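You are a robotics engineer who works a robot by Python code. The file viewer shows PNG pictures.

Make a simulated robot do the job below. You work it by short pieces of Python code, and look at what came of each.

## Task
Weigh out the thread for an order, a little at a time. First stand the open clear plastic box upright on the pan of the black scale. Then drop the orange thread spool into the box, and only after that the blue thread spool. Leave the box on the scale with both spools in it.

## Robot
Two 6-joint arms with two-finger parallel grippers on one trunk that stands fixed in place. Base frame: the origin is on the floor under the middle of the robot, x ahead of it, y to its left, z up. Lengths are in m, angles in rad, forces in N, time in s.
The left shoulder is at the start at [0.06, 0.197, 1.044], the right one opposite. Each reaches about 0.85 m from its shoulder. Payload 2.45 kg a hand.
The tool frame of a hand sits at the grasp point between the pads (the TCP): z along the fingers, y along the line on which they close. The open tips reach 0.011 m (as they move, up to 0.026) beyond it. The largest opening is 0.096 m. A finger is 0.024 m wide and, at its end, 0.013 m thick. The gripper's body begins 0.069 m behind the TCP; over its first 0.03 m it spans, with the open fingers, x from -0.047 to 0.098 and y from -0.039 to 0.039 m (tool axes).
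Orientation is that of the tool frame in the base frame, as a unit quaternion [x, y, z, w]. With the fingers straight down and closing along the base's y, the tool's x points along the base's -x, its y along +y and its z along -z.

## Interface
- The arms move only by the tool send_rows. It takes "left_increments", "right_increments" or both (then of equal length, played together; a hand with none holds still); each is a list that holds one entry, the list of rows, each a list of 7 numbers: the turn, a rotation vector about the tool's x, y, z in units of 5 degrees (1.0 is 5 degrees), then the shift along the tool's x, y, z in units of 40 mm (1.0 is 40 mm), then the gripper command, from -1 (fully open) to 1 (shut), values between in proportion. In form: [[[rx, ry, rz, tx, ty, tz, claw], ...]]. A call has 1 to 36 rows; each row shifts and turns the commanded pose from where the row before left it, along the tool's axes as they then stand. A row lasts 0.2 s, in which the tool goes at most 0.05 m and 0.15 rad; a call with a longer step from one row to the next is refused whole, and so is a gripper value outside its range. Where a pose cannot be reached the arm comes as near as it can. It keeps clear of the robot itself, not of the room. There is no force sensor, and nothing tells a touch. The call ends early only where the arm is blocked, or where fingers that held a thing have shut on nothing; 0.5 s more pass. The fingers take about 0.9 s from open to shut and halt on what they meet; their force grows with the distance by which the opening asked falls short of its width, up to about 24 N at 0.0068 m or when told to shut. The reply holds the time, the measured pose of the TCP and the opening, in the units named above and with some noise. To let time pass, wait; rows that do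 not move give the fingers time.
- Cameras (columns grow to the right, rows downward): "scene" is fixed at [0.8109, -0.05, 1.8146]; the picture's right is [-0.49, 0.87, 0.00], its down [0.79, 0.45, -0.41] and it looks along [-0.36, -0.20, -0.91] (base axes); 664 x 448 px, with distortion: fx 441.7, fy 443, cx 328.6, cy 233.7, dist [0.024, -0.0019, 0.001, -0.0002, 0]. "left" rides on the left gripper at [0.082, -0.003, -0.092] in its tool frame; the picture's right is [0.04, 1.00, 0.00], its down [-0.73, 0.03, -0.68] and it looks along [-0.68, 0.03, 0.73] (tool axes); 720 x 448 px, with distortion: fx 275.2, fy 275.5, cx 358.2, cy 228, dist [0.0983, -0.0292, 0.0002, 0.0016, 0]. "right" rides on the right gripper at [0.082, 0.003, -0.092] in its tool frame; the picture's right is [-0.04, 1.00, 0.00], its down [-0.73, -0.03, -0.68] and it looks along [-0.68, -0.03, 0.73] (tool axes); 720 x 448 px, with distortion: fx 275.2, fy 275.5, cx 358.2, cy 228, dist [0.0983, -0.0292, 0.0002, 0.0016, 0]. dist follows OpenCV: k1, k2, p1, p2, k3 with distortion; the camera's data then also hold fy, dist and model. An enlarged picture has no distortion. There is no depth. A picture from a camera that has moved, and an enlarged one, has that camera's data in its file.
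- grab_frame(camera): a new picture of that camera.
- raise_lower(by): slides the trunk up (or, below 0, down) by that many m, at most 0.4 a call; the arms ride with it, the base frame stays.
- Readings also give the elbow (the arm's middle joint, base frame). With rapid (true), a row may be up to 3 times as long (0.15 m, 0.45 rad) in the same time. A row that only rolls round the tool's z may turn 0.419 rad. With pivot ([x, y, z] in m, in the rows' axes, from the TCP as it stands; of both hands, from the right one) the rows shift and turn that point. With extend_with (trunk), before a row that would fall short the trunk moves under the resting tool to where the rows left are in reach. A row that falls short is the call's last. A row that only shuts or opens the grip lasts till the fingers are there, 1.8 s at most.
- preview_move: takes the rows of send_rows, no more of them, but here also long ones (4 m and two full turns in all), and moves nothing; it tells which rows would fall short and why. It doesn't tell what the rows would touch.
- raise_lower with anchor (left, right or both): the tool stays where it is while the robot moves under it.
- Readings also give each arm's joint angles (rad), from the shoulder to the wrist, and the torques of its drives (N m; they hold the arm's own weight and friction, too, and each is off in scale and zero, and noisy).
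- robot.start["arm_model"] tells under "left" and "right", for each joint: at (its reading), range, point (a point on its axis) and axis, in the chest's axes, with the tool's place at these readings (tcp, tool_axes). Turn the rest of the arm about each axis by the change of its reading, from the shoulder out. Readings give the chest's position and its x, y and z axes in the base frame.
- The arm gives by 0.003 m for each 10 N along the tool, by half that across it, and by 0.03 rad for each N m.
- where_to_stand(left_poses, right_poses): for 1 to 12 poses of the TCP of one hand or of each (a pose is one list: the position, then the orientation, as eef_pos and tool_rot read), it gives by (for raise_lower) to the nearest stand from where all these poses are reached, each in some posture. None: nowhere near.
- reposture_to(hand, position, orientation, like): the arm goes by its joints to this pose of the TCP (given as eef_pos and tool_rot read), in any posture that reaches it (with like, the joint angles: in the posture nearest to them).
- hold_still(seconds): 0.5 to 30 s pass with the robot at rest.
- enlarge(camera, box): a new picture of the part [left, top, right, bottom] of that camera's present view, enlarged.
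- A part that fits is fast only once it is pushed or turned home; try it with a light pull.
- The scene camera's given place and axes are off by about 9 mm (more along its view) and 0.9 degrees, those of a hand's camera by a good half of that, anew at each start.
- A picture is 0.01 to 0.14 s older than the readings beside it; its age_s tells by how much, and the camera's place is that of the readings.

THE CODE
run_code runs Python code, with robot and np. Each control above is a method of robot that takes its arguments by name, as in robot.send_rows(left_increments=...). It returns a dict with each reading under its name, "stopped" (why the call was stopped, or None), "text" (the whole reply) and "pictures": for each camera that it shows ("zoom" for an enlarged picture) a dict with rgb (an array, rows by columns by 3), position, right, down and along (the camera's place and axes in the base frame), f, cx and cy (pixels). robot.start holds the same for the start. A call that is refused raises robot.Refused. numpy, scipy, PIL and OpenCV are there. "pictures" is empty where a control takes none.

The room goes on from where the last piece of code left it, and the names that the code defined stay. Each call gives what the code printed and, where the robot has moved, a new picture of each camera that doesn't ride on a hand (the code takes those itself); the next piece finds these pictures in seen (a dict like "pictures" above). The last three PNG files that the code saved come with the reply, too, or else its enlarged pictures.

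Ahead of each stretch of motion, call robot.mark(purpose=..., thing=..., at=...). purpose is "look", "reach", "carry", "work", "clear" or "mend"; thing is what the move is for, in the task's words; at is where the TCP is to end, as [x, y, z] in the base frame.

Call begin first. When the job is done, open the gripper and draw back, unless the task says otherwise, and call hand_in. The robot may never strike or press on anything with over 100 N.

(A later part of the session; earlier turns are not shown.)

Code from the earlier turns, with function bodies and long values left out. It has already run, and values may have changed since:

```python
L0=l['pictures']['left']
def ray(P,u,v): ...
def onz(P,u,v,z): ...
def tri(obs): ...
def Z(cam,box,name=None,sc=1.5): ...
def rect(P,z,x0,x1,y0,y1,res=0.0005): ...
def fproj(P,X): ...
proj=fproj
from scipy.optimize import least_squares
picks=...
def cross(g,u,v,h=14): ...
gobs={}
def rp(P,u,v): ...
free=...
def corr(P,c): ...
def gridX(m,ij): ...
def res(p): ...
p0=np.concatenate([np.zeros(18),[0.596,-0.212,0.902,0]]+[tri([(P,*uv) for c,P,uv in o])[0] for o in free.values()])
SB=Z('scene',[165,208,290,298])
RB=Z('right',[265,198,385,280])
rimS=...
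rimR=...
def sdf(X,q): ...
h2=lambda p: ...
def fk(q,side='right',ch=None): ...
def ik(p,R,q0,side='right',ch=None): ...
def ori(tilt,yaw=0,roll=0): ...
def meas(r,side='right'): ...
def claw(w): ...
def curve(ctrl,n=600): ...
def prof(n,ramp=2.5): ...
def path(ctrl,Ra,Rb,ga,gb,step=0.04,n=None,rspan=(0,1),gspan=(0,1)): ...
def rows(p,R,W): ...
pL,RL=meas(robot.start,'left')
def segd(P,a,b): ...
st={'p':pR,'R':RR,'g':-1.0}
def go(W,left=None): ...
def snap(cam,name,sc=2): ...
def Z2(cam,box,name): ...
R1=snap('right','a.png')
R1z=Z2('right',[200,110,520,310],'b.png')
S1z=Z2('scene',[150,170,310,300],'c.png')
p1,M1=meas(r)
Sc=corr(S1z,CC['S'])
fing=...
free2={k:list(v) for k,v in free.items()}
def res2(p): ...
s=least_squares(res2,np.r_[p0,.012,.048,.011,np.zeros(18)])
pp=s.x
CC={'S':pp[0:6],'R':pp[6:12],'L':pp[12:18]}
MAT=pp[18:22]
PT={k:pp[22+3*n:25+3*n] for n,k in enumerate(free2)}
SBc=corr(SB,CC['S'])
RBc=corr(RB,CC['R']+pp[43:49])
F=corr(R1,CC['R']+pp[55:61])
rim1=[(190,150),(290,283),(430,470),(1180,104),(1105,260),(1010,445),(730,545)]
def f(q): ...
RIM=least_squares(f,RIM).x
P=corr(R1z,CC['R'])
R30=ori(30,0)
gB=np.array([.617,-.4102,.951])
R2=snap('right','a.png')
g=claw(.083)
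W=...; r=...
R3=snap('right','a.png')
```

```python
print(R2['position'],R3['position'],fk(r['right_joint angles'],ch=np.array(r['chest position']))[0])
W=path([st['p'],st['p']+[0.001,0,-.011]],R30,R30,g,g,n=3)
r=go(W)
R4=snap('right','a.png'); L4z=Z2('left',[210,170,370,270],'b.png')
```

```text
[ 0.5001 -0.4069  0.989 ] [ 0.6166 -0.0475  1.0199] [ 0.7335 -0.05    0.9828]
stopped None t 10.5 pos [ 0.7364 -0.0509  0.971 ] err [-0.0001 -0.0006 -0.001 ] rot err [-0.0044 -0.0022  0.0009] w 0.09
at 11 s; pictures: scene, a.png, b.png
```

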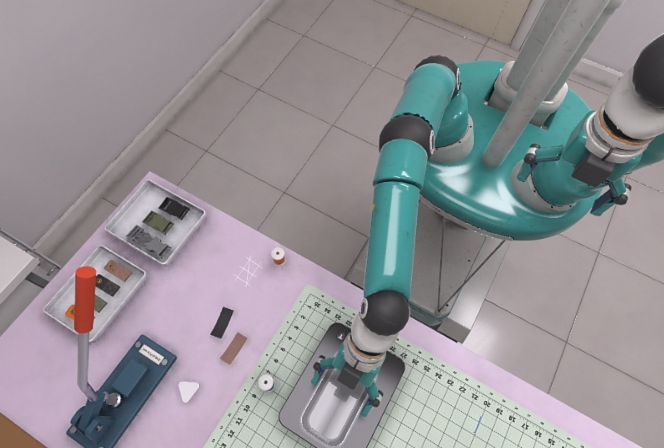

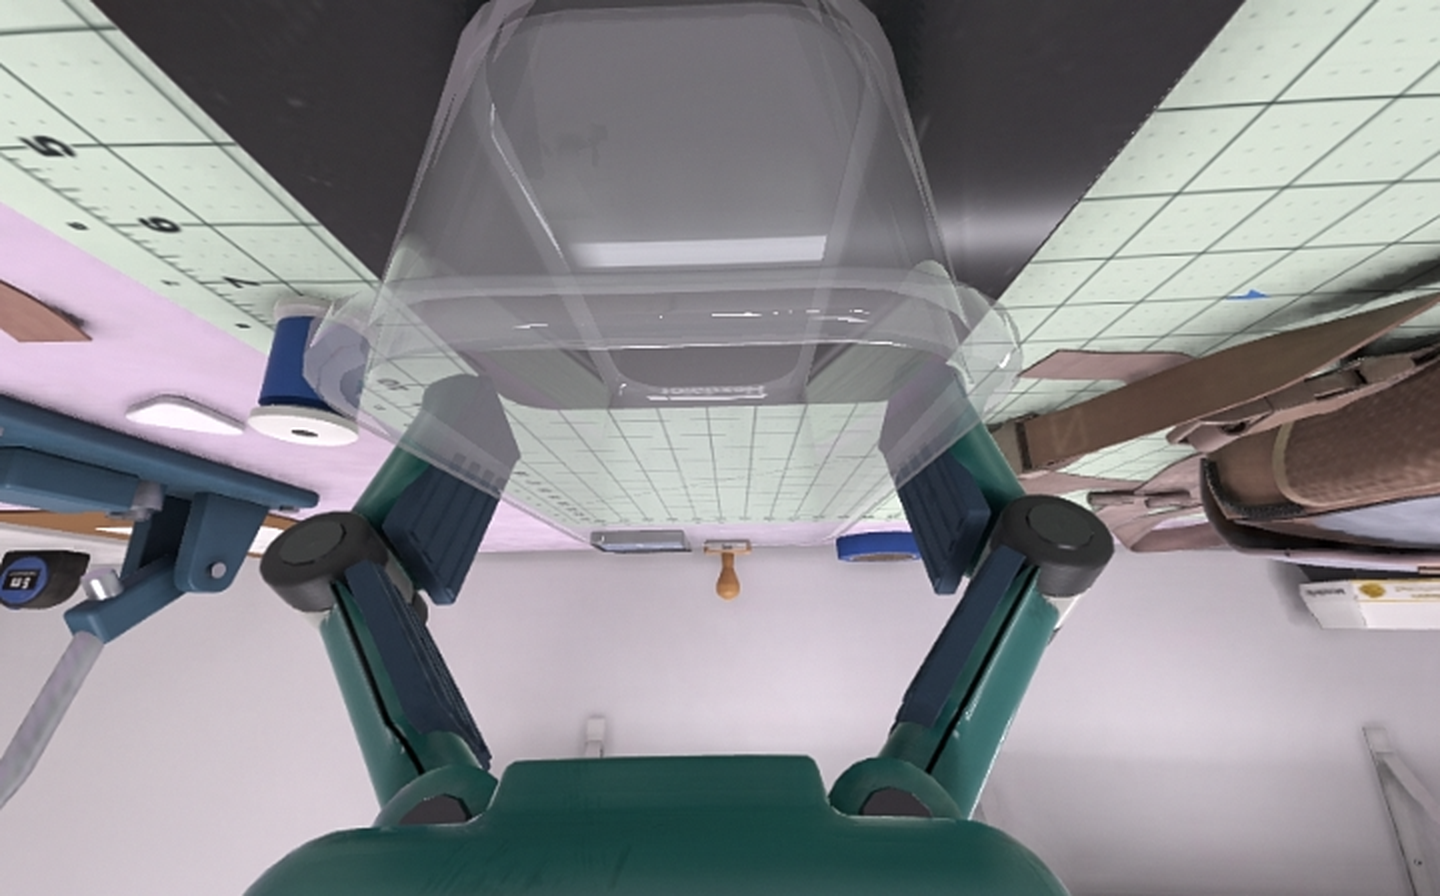

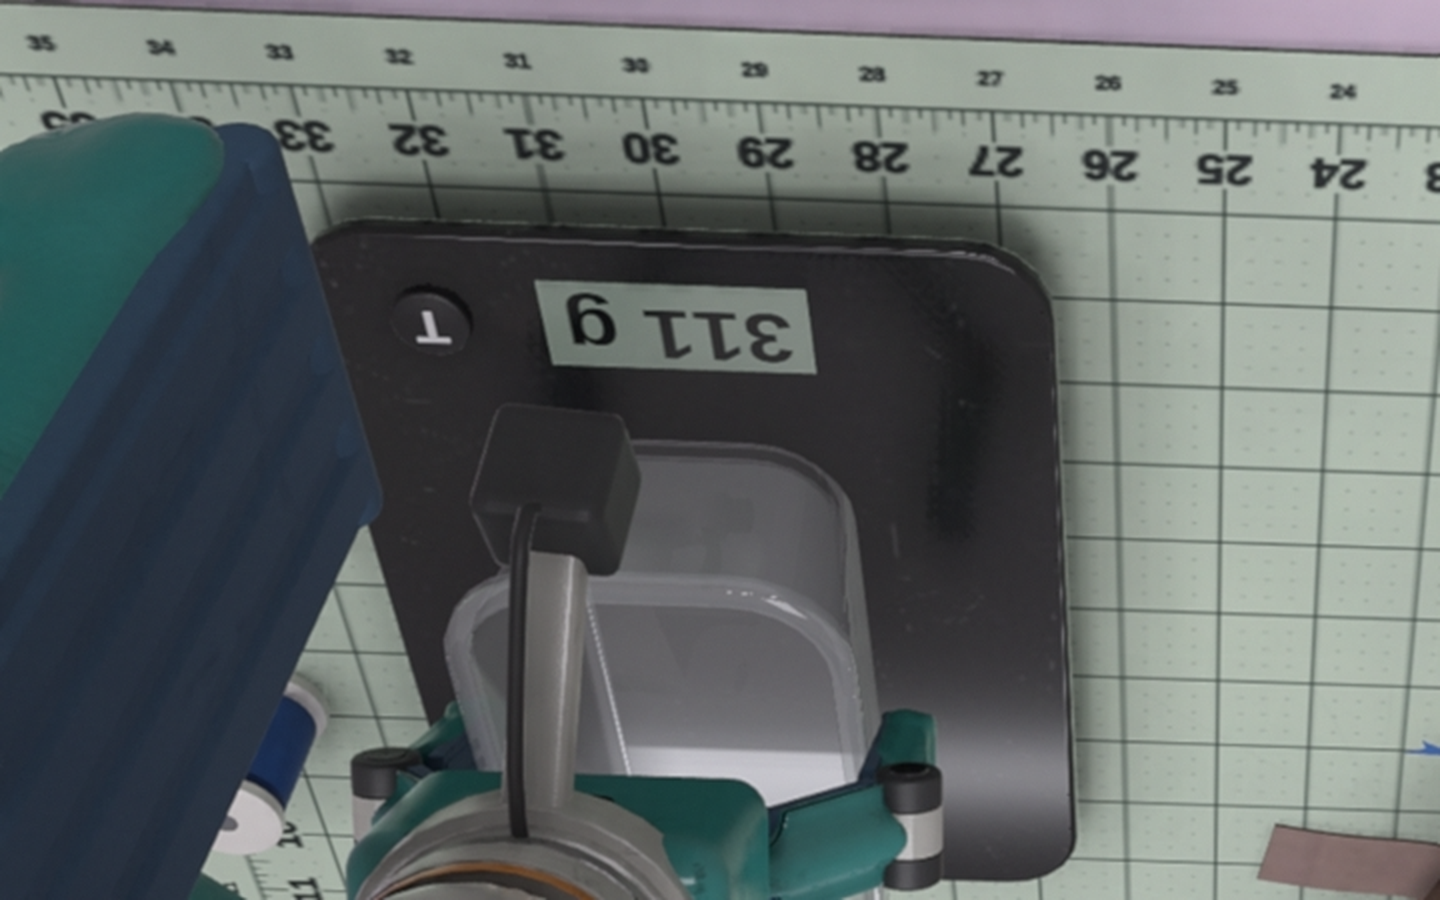

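```python
up=st['p']-0.042*R30[:,2]
robot.mark(purpose='clear',thing='open clear plastic box',at=up.tolist())
r=go([(st['p'],R30,-1.0)]+path([st['p'],up],R30,R30,-1,-1,n=4))
R25=ori(25,0)
def spoolgrasp(top,R): return top+[0,0,-.010]-0.015*R[:,2]
gO=spoolgrasp(PT['orange'],R25)+[0,0,.0005]
go_=claw(.056)
W=path([up,up+[-.03,-.02,.035],gO-0.10*R25[:,2]+[0,.02,0],gO-0.04*R25[:,2],gO],R30,R25,-1,go_,step=.042,rspan=(0.1,.8),gspan=(.2,.7))
print(np.array([w[0] for w in W])); t=robot.preview_move(right_increments=[rows(st['p'],st['R'],W)])['text']; print(t)
if t.startswith('every') and r['stopped'] is None:
    robot.mark(purpose='reach',thing='orange thread spool',at=gO.tolist())
    r=go(W)
R5=snap('right','a.png'); L5z=Z2('left',[210,180,370,280],'b.png'); S5z=Z2('scene',[230,280,450,448],'c.png')
F=corr(R1,CC['R'])
for uv in[(277,560),(1088,542),(221,585),(1153,565),(352,545),(1018,525)]:
    o,d=ray(F,*h2(uv)); ot=M1.T@(o-p1); dt=M1.T@d
    print([ot+dt*(x-ot[0])/dt[0] for x in(.012,.016,.02)])
```

```text
stopped None t 12.4 pos [ 0.7149 -0.0503  1.0049] err [-0.0006  0.     -0.0035] rot err [-0.0044 -0.0022  0.0009] w 0.096
[[ 0.7104 -0.054   1.0137]
 [ 0.6941 -0.0687  1.0251]
 [ 0.6666 -0.0979  1.035 ]
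 [ 0.6399 -0.1292  1.0391]
 [ 0.6138 -0.1613  1.04  ]
 [ 0.5882 -0.1938  1.0389]
 [ 0.5634 -0.2268  1.0361]
 [ 0.5404 -0.2606  1.03  ]
 [ 0.5277 -0.2934  1.0116]
 [ 0.5445 -0.3029  0.9752]
 [ 0.5549 -0.3047  0.9527]
 [ 0.5584 -0.3049  0.9452]]
every row is in reach
stopped None t 15.1 pos [ 0.558  -0.305   0.9426] err [-0.0004 -0.0001 -0.0026] rot err [-0.0063  0.0007  0.0007] w 0.0563
[array([ 0.012 , -0.0625, -0.0351]), array([ 0.016 , -0.0584, -0.0382]), array([ 0.02  , -0.0544, -0.0413])]
[array([ 0.012 ,  0.0614, -0.0348]), array([ 0.016 ,  0.0584, -0.038 ]), array([ 0.02  ,  0.0553, -0.0411])]
[array([ 0.012 , -0.0679, -0.0394]), array([ 0.016 , -0.0636, -0.0422]), array([ 0.02  , -0.0592, -0.0451])]
[array([ 0.012 ,  0.0681, -0.039 ]), array([ 0.016 ,  0.0647, -0.0419]), array([ 0.02  ,  0.0612, -0.0448])]
[array([ 0.012 , -0.0525, -0.0327]), array([ 0.016 , -0.049 , -0.0359]), array([ 0.02  , -0.0456, -0.0392])]
[array([ 0.012 ,  0.0529, -0.0314]), array([ 0.016 ,  0.0503, -0.0348]), array([ 0.02  ,  0.0477, -0.0381])]
at 15 s; pictures: scene, a.png, b.png, c.png
```

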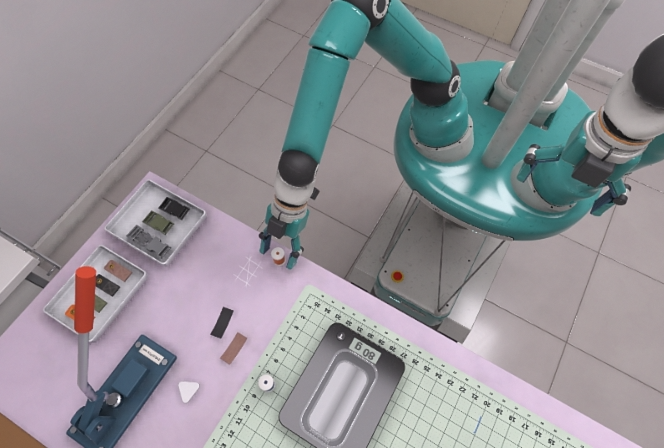

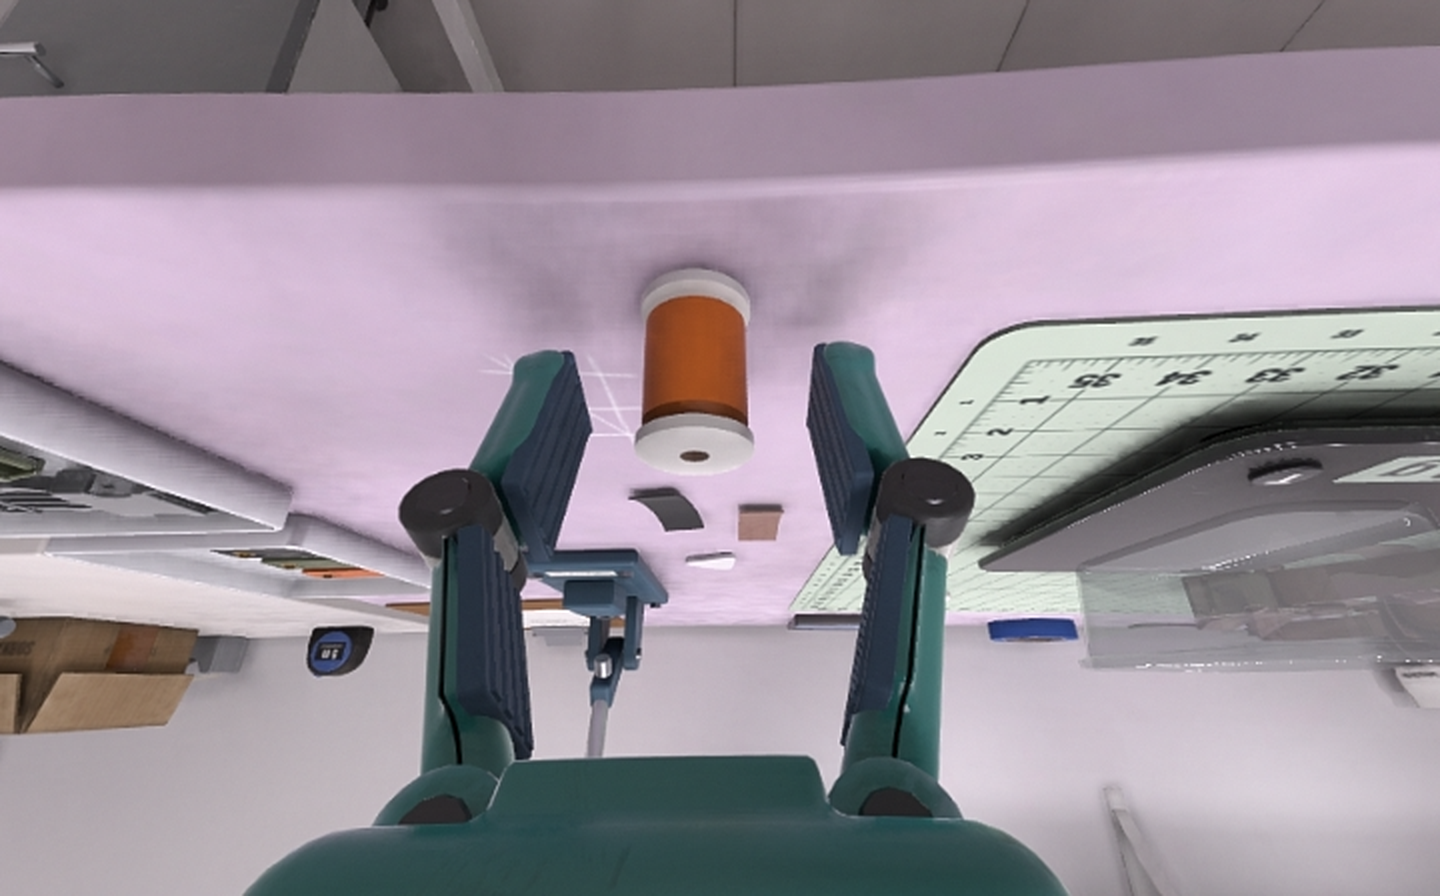

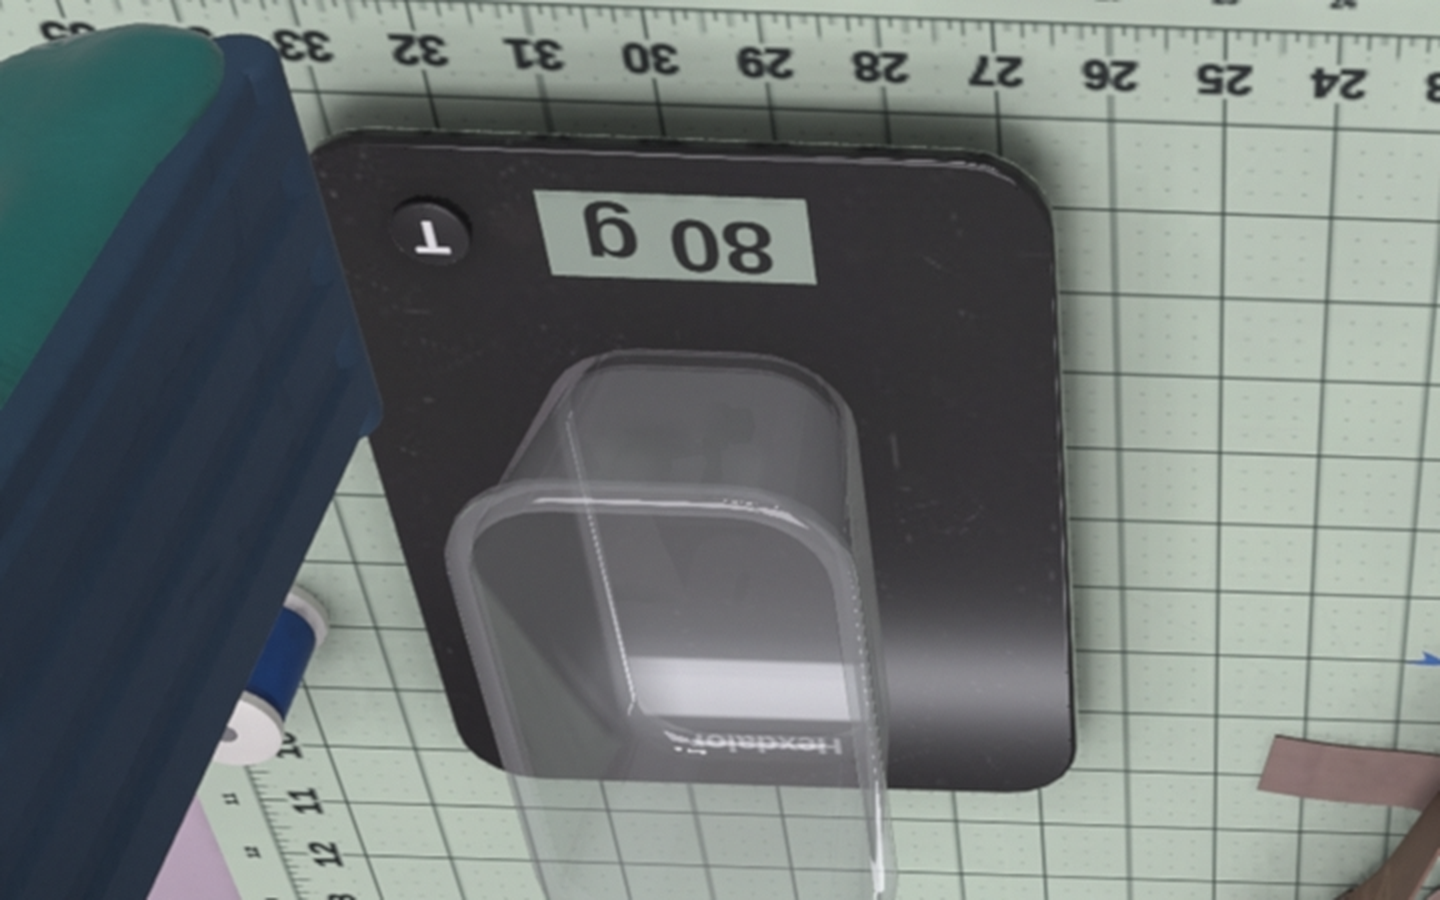

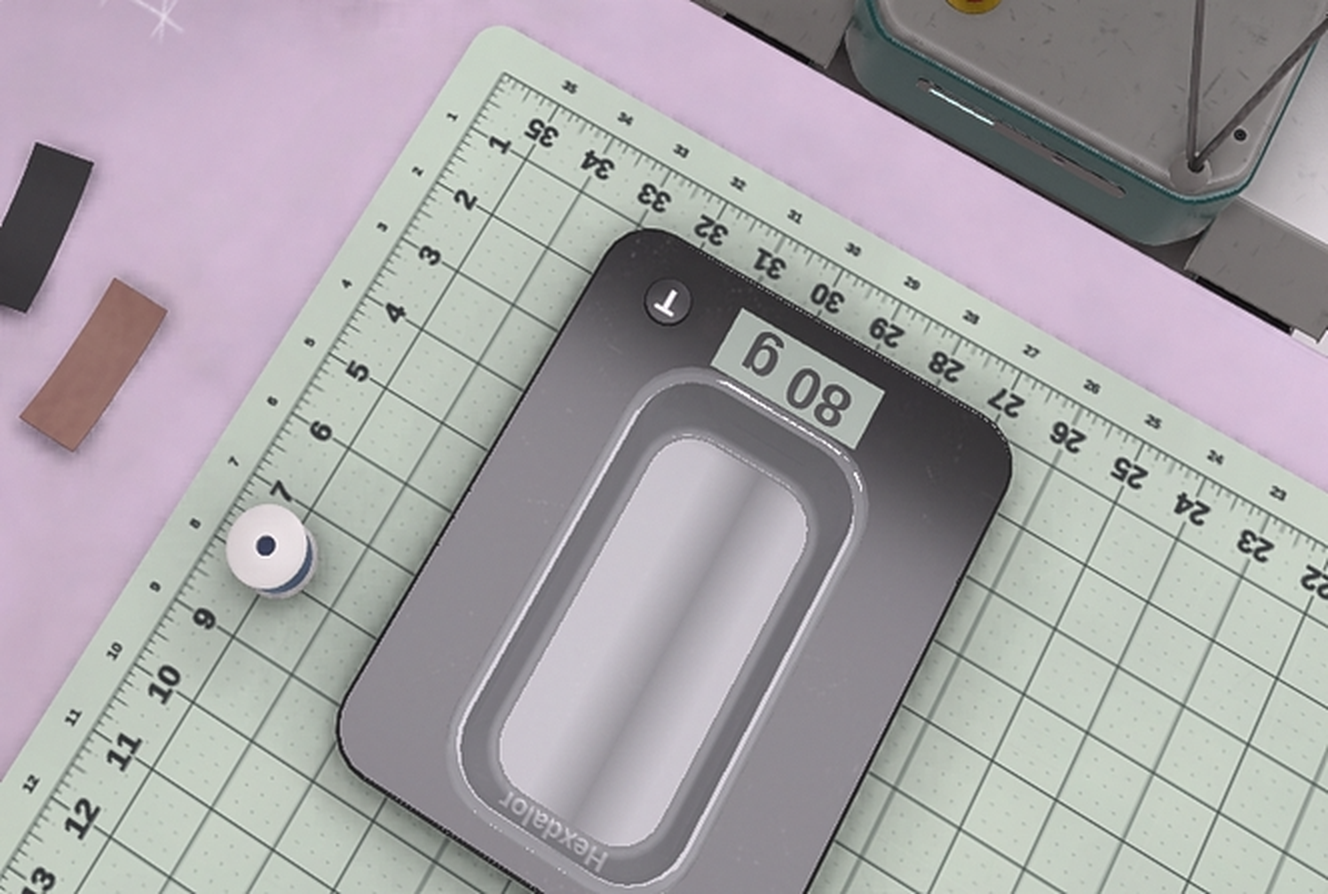

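```python
Sc=corr(S5z,CC['S']);Lc=corr(L5z,CC['L'])
a=[(700,367),(790,403),(868,500),(790,660),(700,845),(530,843),(450,745),(540,555),(635,390)];b=[(445,555),(640,481),(790,490),(860,560),(880,730),(490,720),(540,885)]
def f(q):
    X=np.array([onz(Sc,*h2(p),q[3]) for p in a]+[onz(Lc,*h2(p),q[3]) for p in b]); return sdf(X,np.r_[q[:3],RIM[3:6]])
s=least_squares(f,[.748,-.05,0,.978]); BX=s.x; print(BX,np.abs(s.fun).max())
gs=claw(.019)
r=go([(st['p'],R25,gs)])
if .022<r['right_grip_width']<.031:
    tO=np.array([.716-.0063,-.0503,gO[2]+.028])
    robot.mark(purpose='carry',thing='orange thread spool',at=tO.tolist())
    W=path([gO,gO+[0,0,.07],[.64,-.17,1.052],[tO[0]-.004,tO[1],1.056],[tO[0],tO[1],1.005],tO],R25,R25,gs,gs,step=.036)
    print(np.array([w[0] for w in W])); t=robot.preview_move(right_increments=[rows(st['p'],st['R'],W)])['text']; print(t)
R6=snap('right','a.png')
```

```text
[ 0.7464 -0.0509 -0.0106  0.9743] 0.0033163607101633005
stopped None t 16.5 pos [ 0.5582 -0.3051  0.9431] err [-0.0002 -0.0002 -0.0021] rot err [-0.0063 -0.0032  0.0007] w 0.027
[[ 0.5585 -0.3047  0.9524]
 [ 0.5604 -0.3016  0.9735]
 [ 0.5695 -0.2865  1.0043]
 [ 0.5847 -0.2614  1.0244]
 [ 0.6024 -0.2322  1.035 ]
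 [ 0.6204 -0.2021  1.0422]
 [ 0.6382 -0.1716  1.048 ]
 [ 0.6558 -0.1407  1.052 ]
 [ 0.6732 -0.1095  1.054 ]
 [ 0.6906 -0.0782  1.0525]
 [ 0.7065 -0.0516  1.0373]
 [ 0.7093 -0.0503  1.0019]
 [ 0.7097 -0.0503  0.9804]
 [ 0.7097 -0.0503  0.9732]]
every row is in reach
at 17 s; pictures: scene, a.png
```

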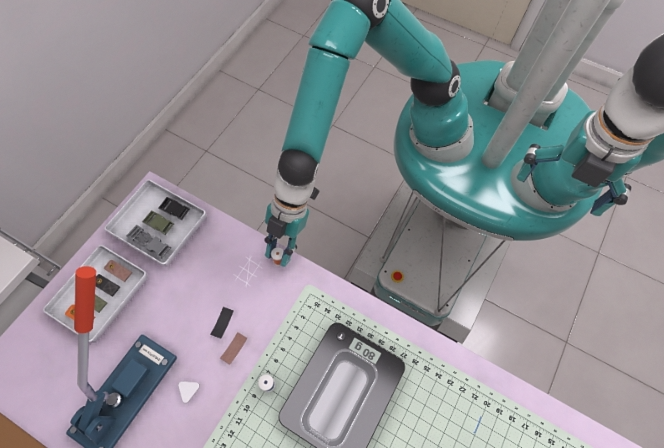

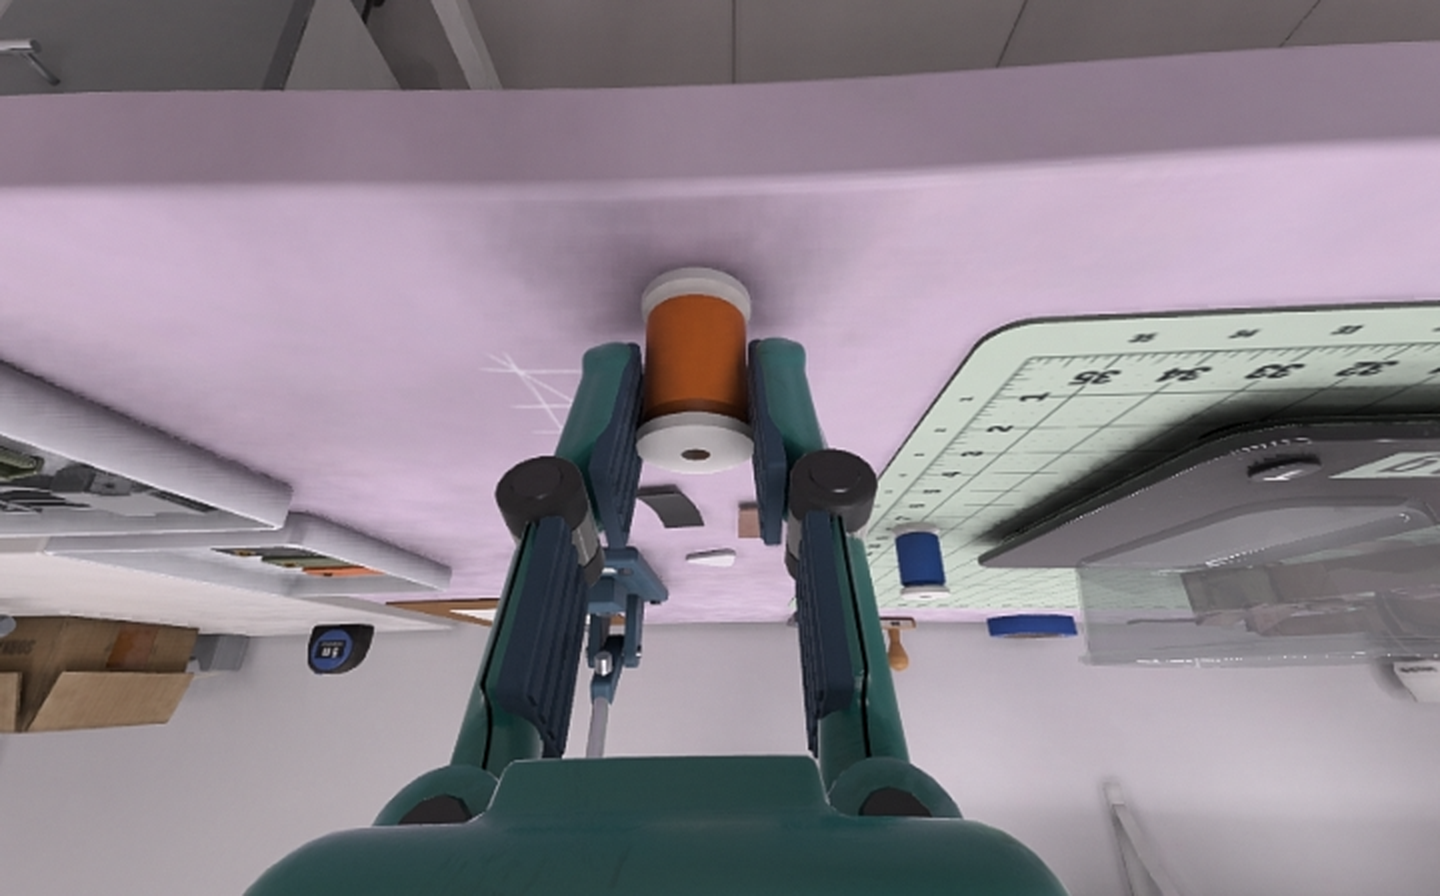

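```python
robot.mark(purpose='carry',thing='orange thread spool',at=tO.tolist())
r=go(W)
R7=snap('right','a.png'); L7z=Z2('left',[210,180,370,280],'b.png'); S7z=Z2('scene',[260,320,430,448],'c.png')
```

```text
stopped None t 19.8 pos [ 0.7108 -0.0517  0.9836] err [ 0.0011 -0.0014  0.0104] rot err [-0.002  -0.026  -0.0004] w 0.0278
at 20 s; pictures: scene, a.png, b.png, c.png
```

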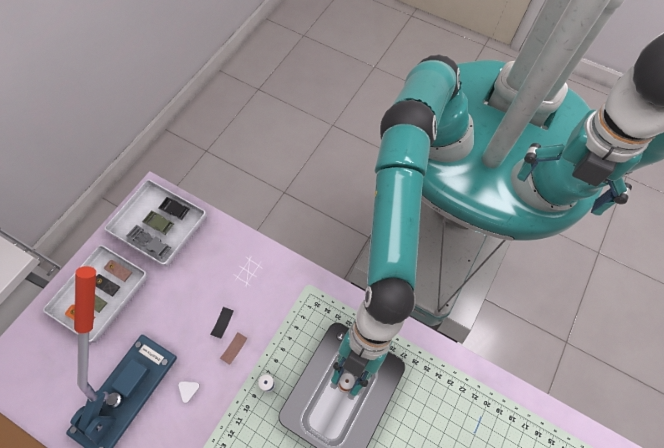

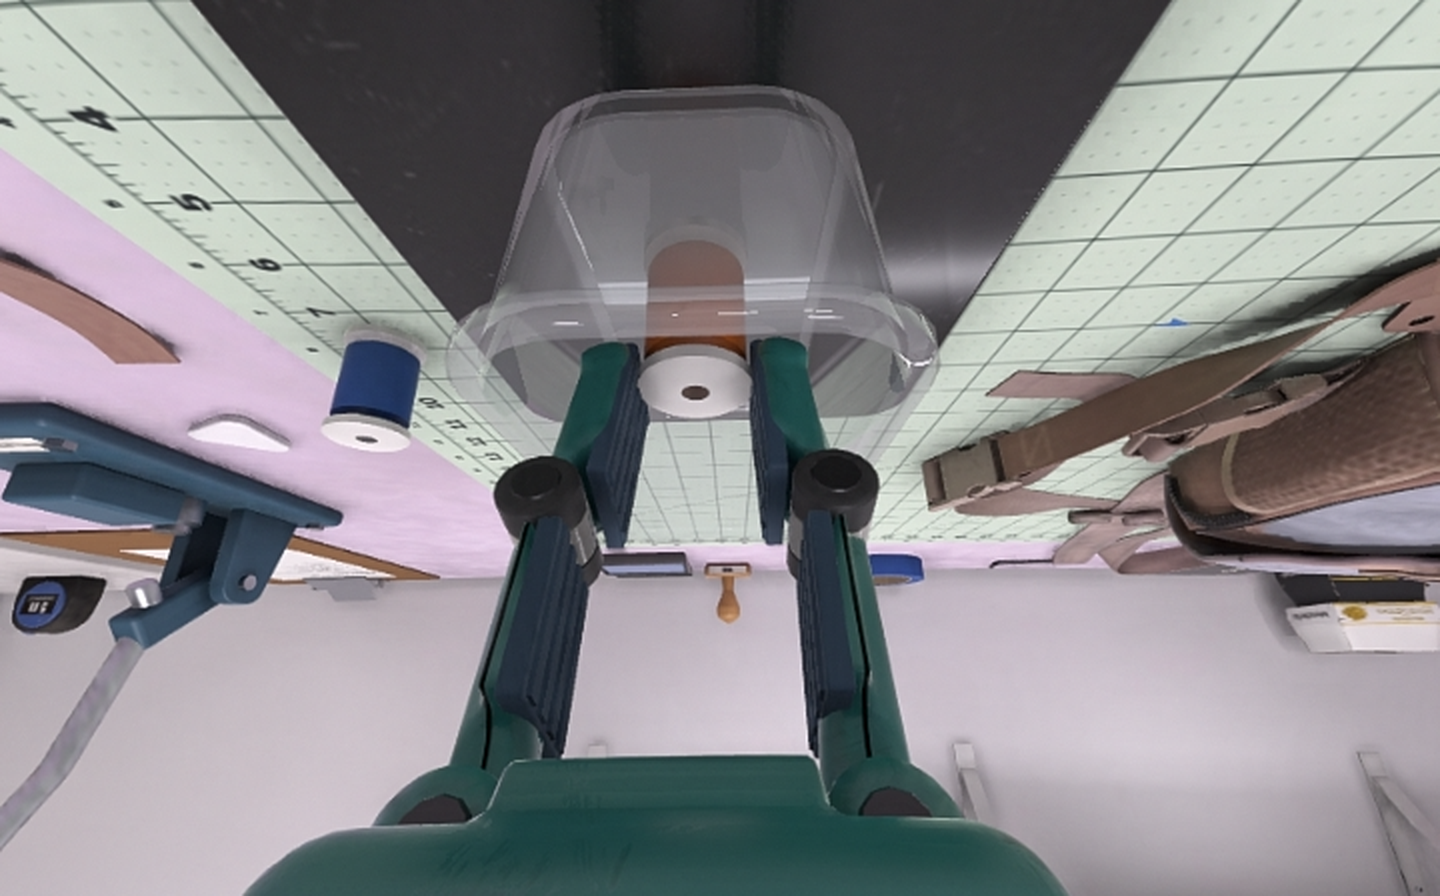

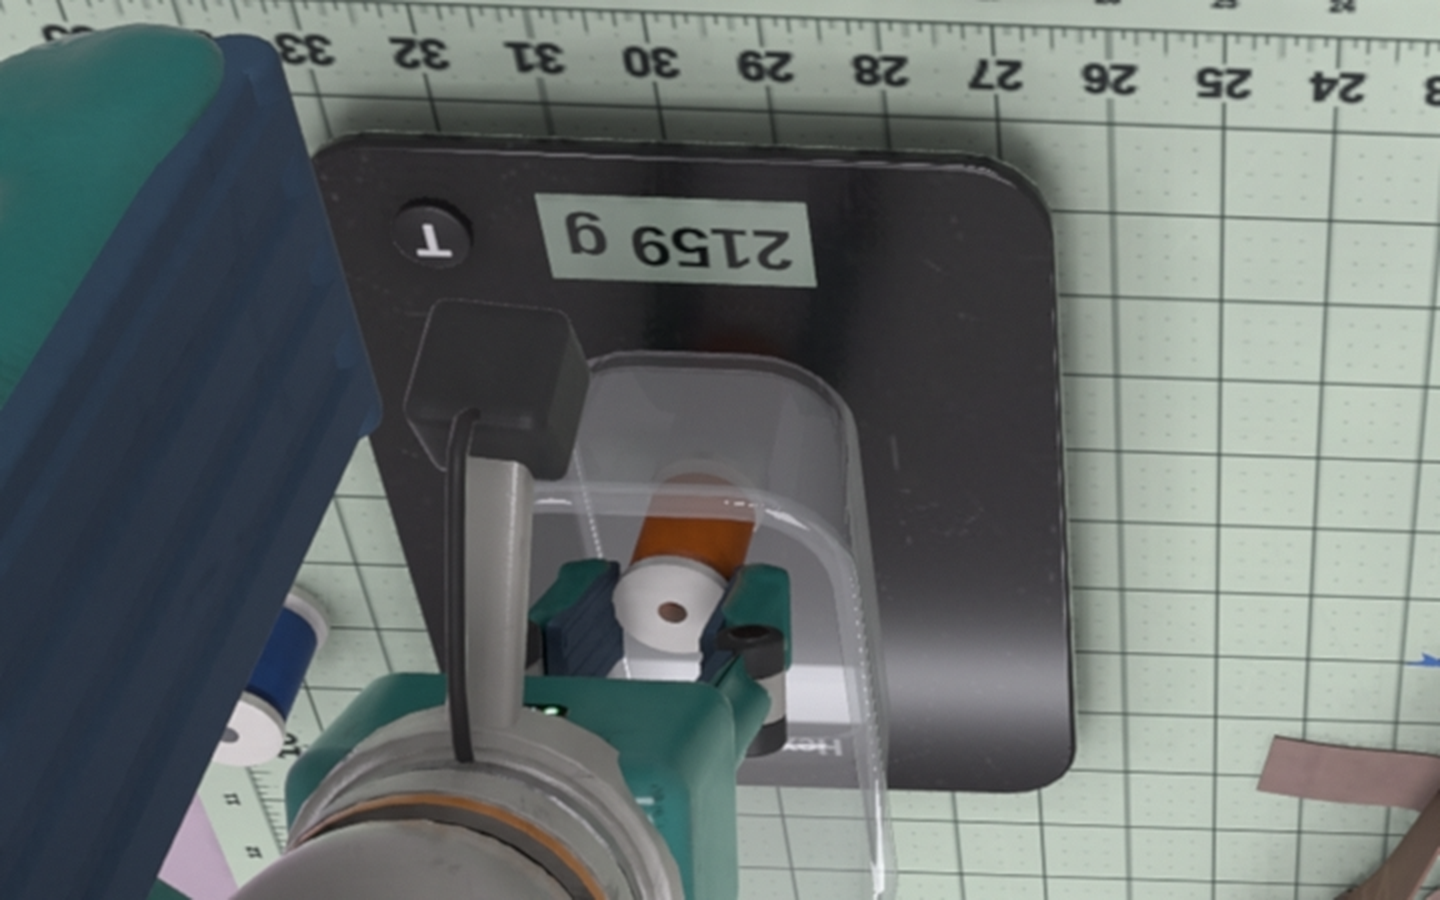

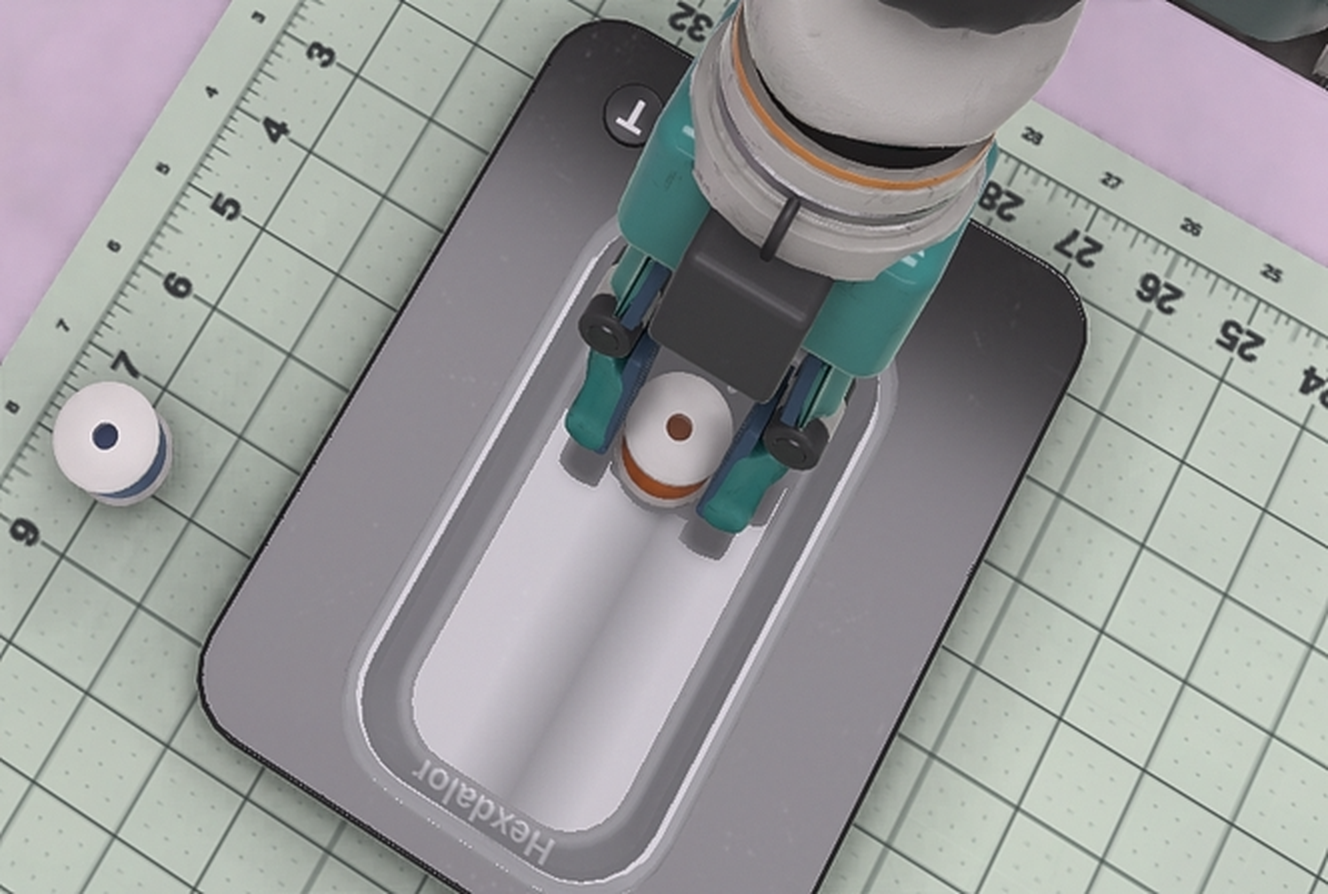

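```python
print('spool top',tri([(corr(R7,CC['R']),*h2((696,393))),(corr(S7z,CC['S']),*h2((679,427))),(corr(L7z,CC['L']),*h2((672,612)))]))
e=st['p']+[0.001,0,.012]
robot.mark(purpose='mend',thing='orange thread spool',at=e.tolist())
r=go(path([st['p'],e],R25,R25,gs,gs,n=2))
R8=snap('right','a.png'); L8z=Z2('left',[210,180,370,280],'b.png')
```

```text
spool top (array([ 0.7167, -0.0516,  0.9658]), [np.float64(0.0006565764457971784), np.float64(0.0006182413882787366), np.float64(0.0002465661980152875)])
stopped None t 20.5 pos [ 0.7095 -0.0517  0.9839] err [-0.0012 -0.0014 -0.0013] rot err [-0.0043 -0.0051  0.0011] w 0.0278
at 21 s; pictures: scene, a.png, b.png
```

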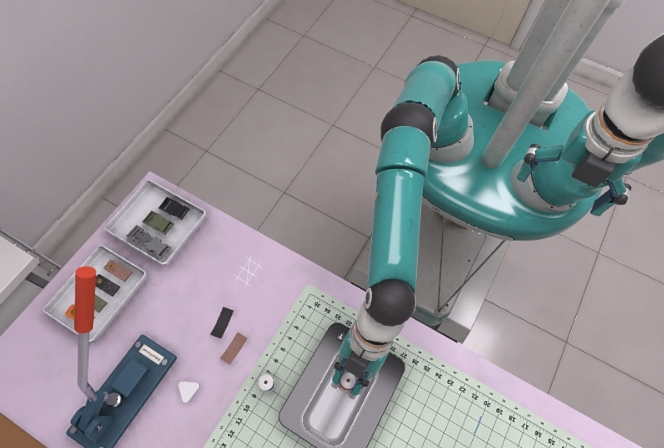

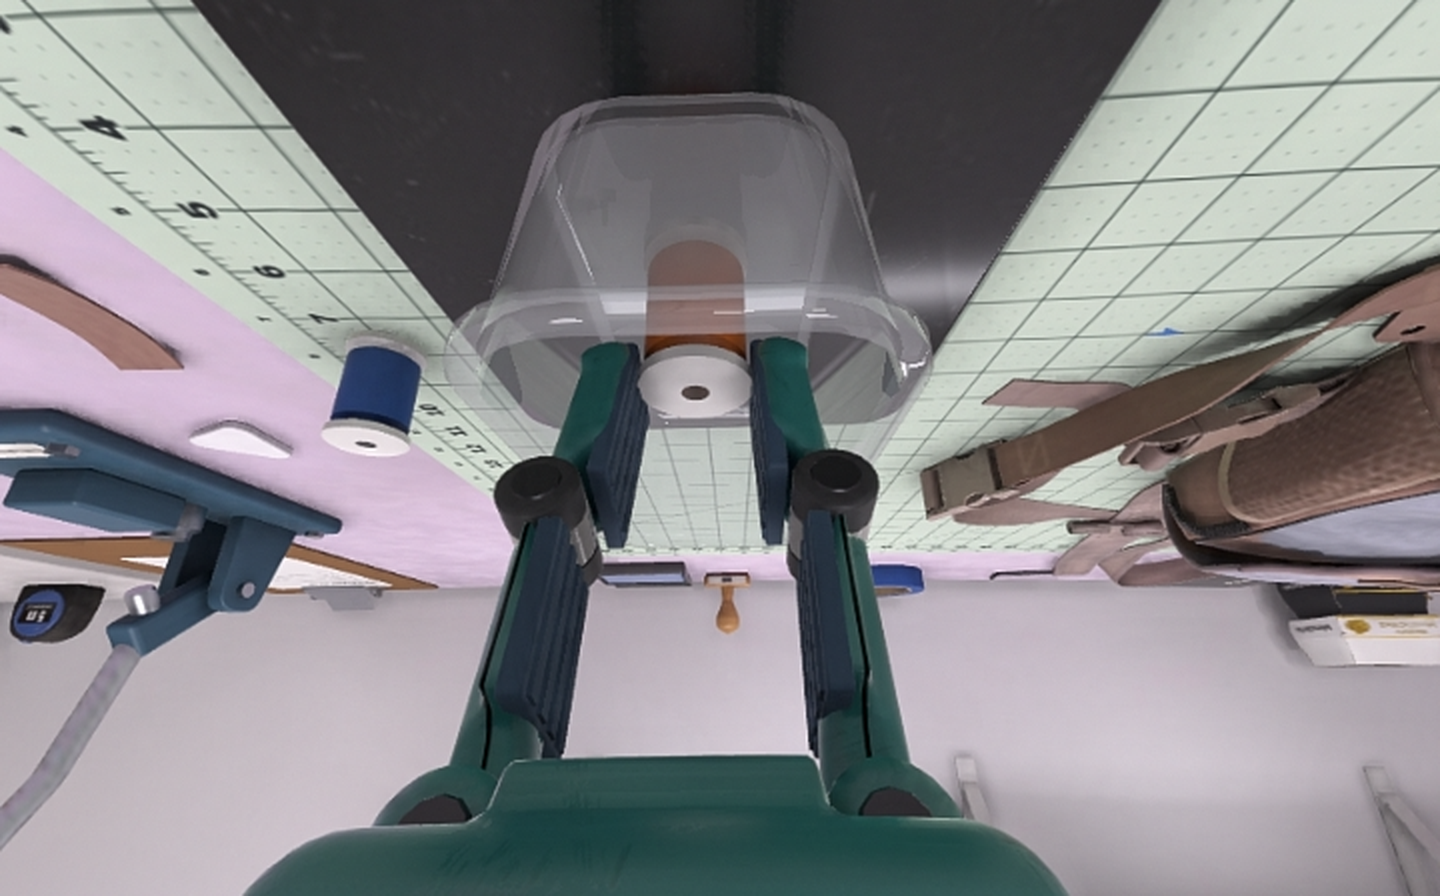

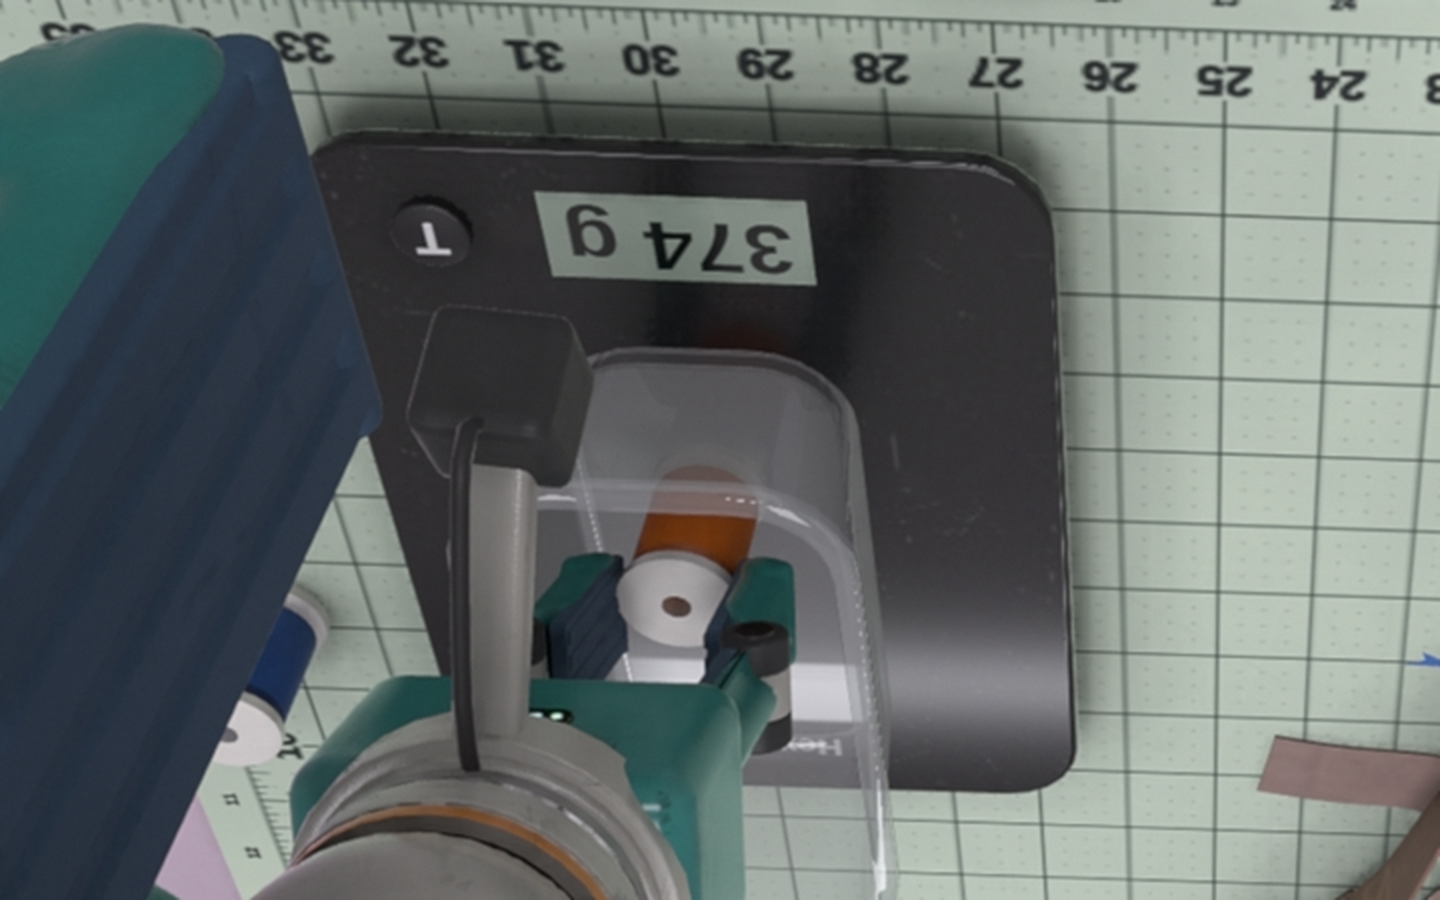

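```python
bl,e_=tri([(corr(R8,CC['R']),*h2((366,445))),(corr(R7,CC['R']),*h2((367,439))),(corr(S7z,CC['S']),*h2((105,436))),(corr(R4,CC['R']),*h2((305,433)))]); print(bl,e_,PT['blue'])
g1=claw(.046)
up=st['p']+[-.008,0,.036]
robot.mark(purpose='clear',thing='orange thread spool',at=up.tolist())
r=go([(st['p'],R25,g1)]+path([st['p'],up],R25,R25,g1,g1,n=3))
R36=ori(36,0)
gU=(bl+PT['blue'])/2+[-.0075,0.0003,.002]
W=path([up,up+[0,-.025,.016],gU-0.10*R36[:,2]+[0,0.005,.008],gU-0.04*R36[:,2],gU],R25,R36,g1,g1,step=.036,rspan=(0,.7))
print(np.array([w[0] for w in W])); t=robot.preview_move(right_increments=[rows(st['p'],st['R'],W)])['text']; print(t)
if t.startswith('every') and r['stopped'] is None and r['right_grip_width']>.04:
    robot.mark(purpose='reach',thing='blue thread spool',at=gU.tolist())
    r=go(W)
R9=snap('right','a.png'); L9z=Z2('left',[210,180,370,280],'b.png'); S9z=Z2('scene',[230,310,420,448],'c.png')
```

```text
[ 0.7931 -0.182   0.9427] [np.float64(0.0013219885246796238), np.float64(0.0007119474998525077), np.float64(0.000375845002571608), np.float64(0.0009902097379716776)] [ 0.7929 -0.1819  0.9435]
stopped None t 22.1 pos [ 0.7015 -0.051   1.019 ] err [-0.0012 -0.0007 -0.0022] rot err [-0.0024 -0.0032  0.0015] w 0.0457
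[[ 0.7029 -0.0563  1.0246]
 [ 0.7048 -0.0755  1.0315]
 [ 0.7109 -0.109   1.0356]
 [ 0.7191 -0.1422  1.0342]
 [ 0.7323 -0.1711  1.0227]
 [ 0.7505 -0.18    0.9959]
 [ 0.7696 -0.1814  0.9675]
 [ 0.7815 -0.1817  0.9507]
 [ 0.7855 -0.1817  0.9451]]
every row is in reach
stopped None t 24.3 pos [ 0.786  -0.1807  0.9419] err [ 0.0005  0.001  -0.0032] rot err [-0.0076  0.0019  0.0039] w 0.0451
at 24 s; pictures: scene, a.png, b.png, c.png
```

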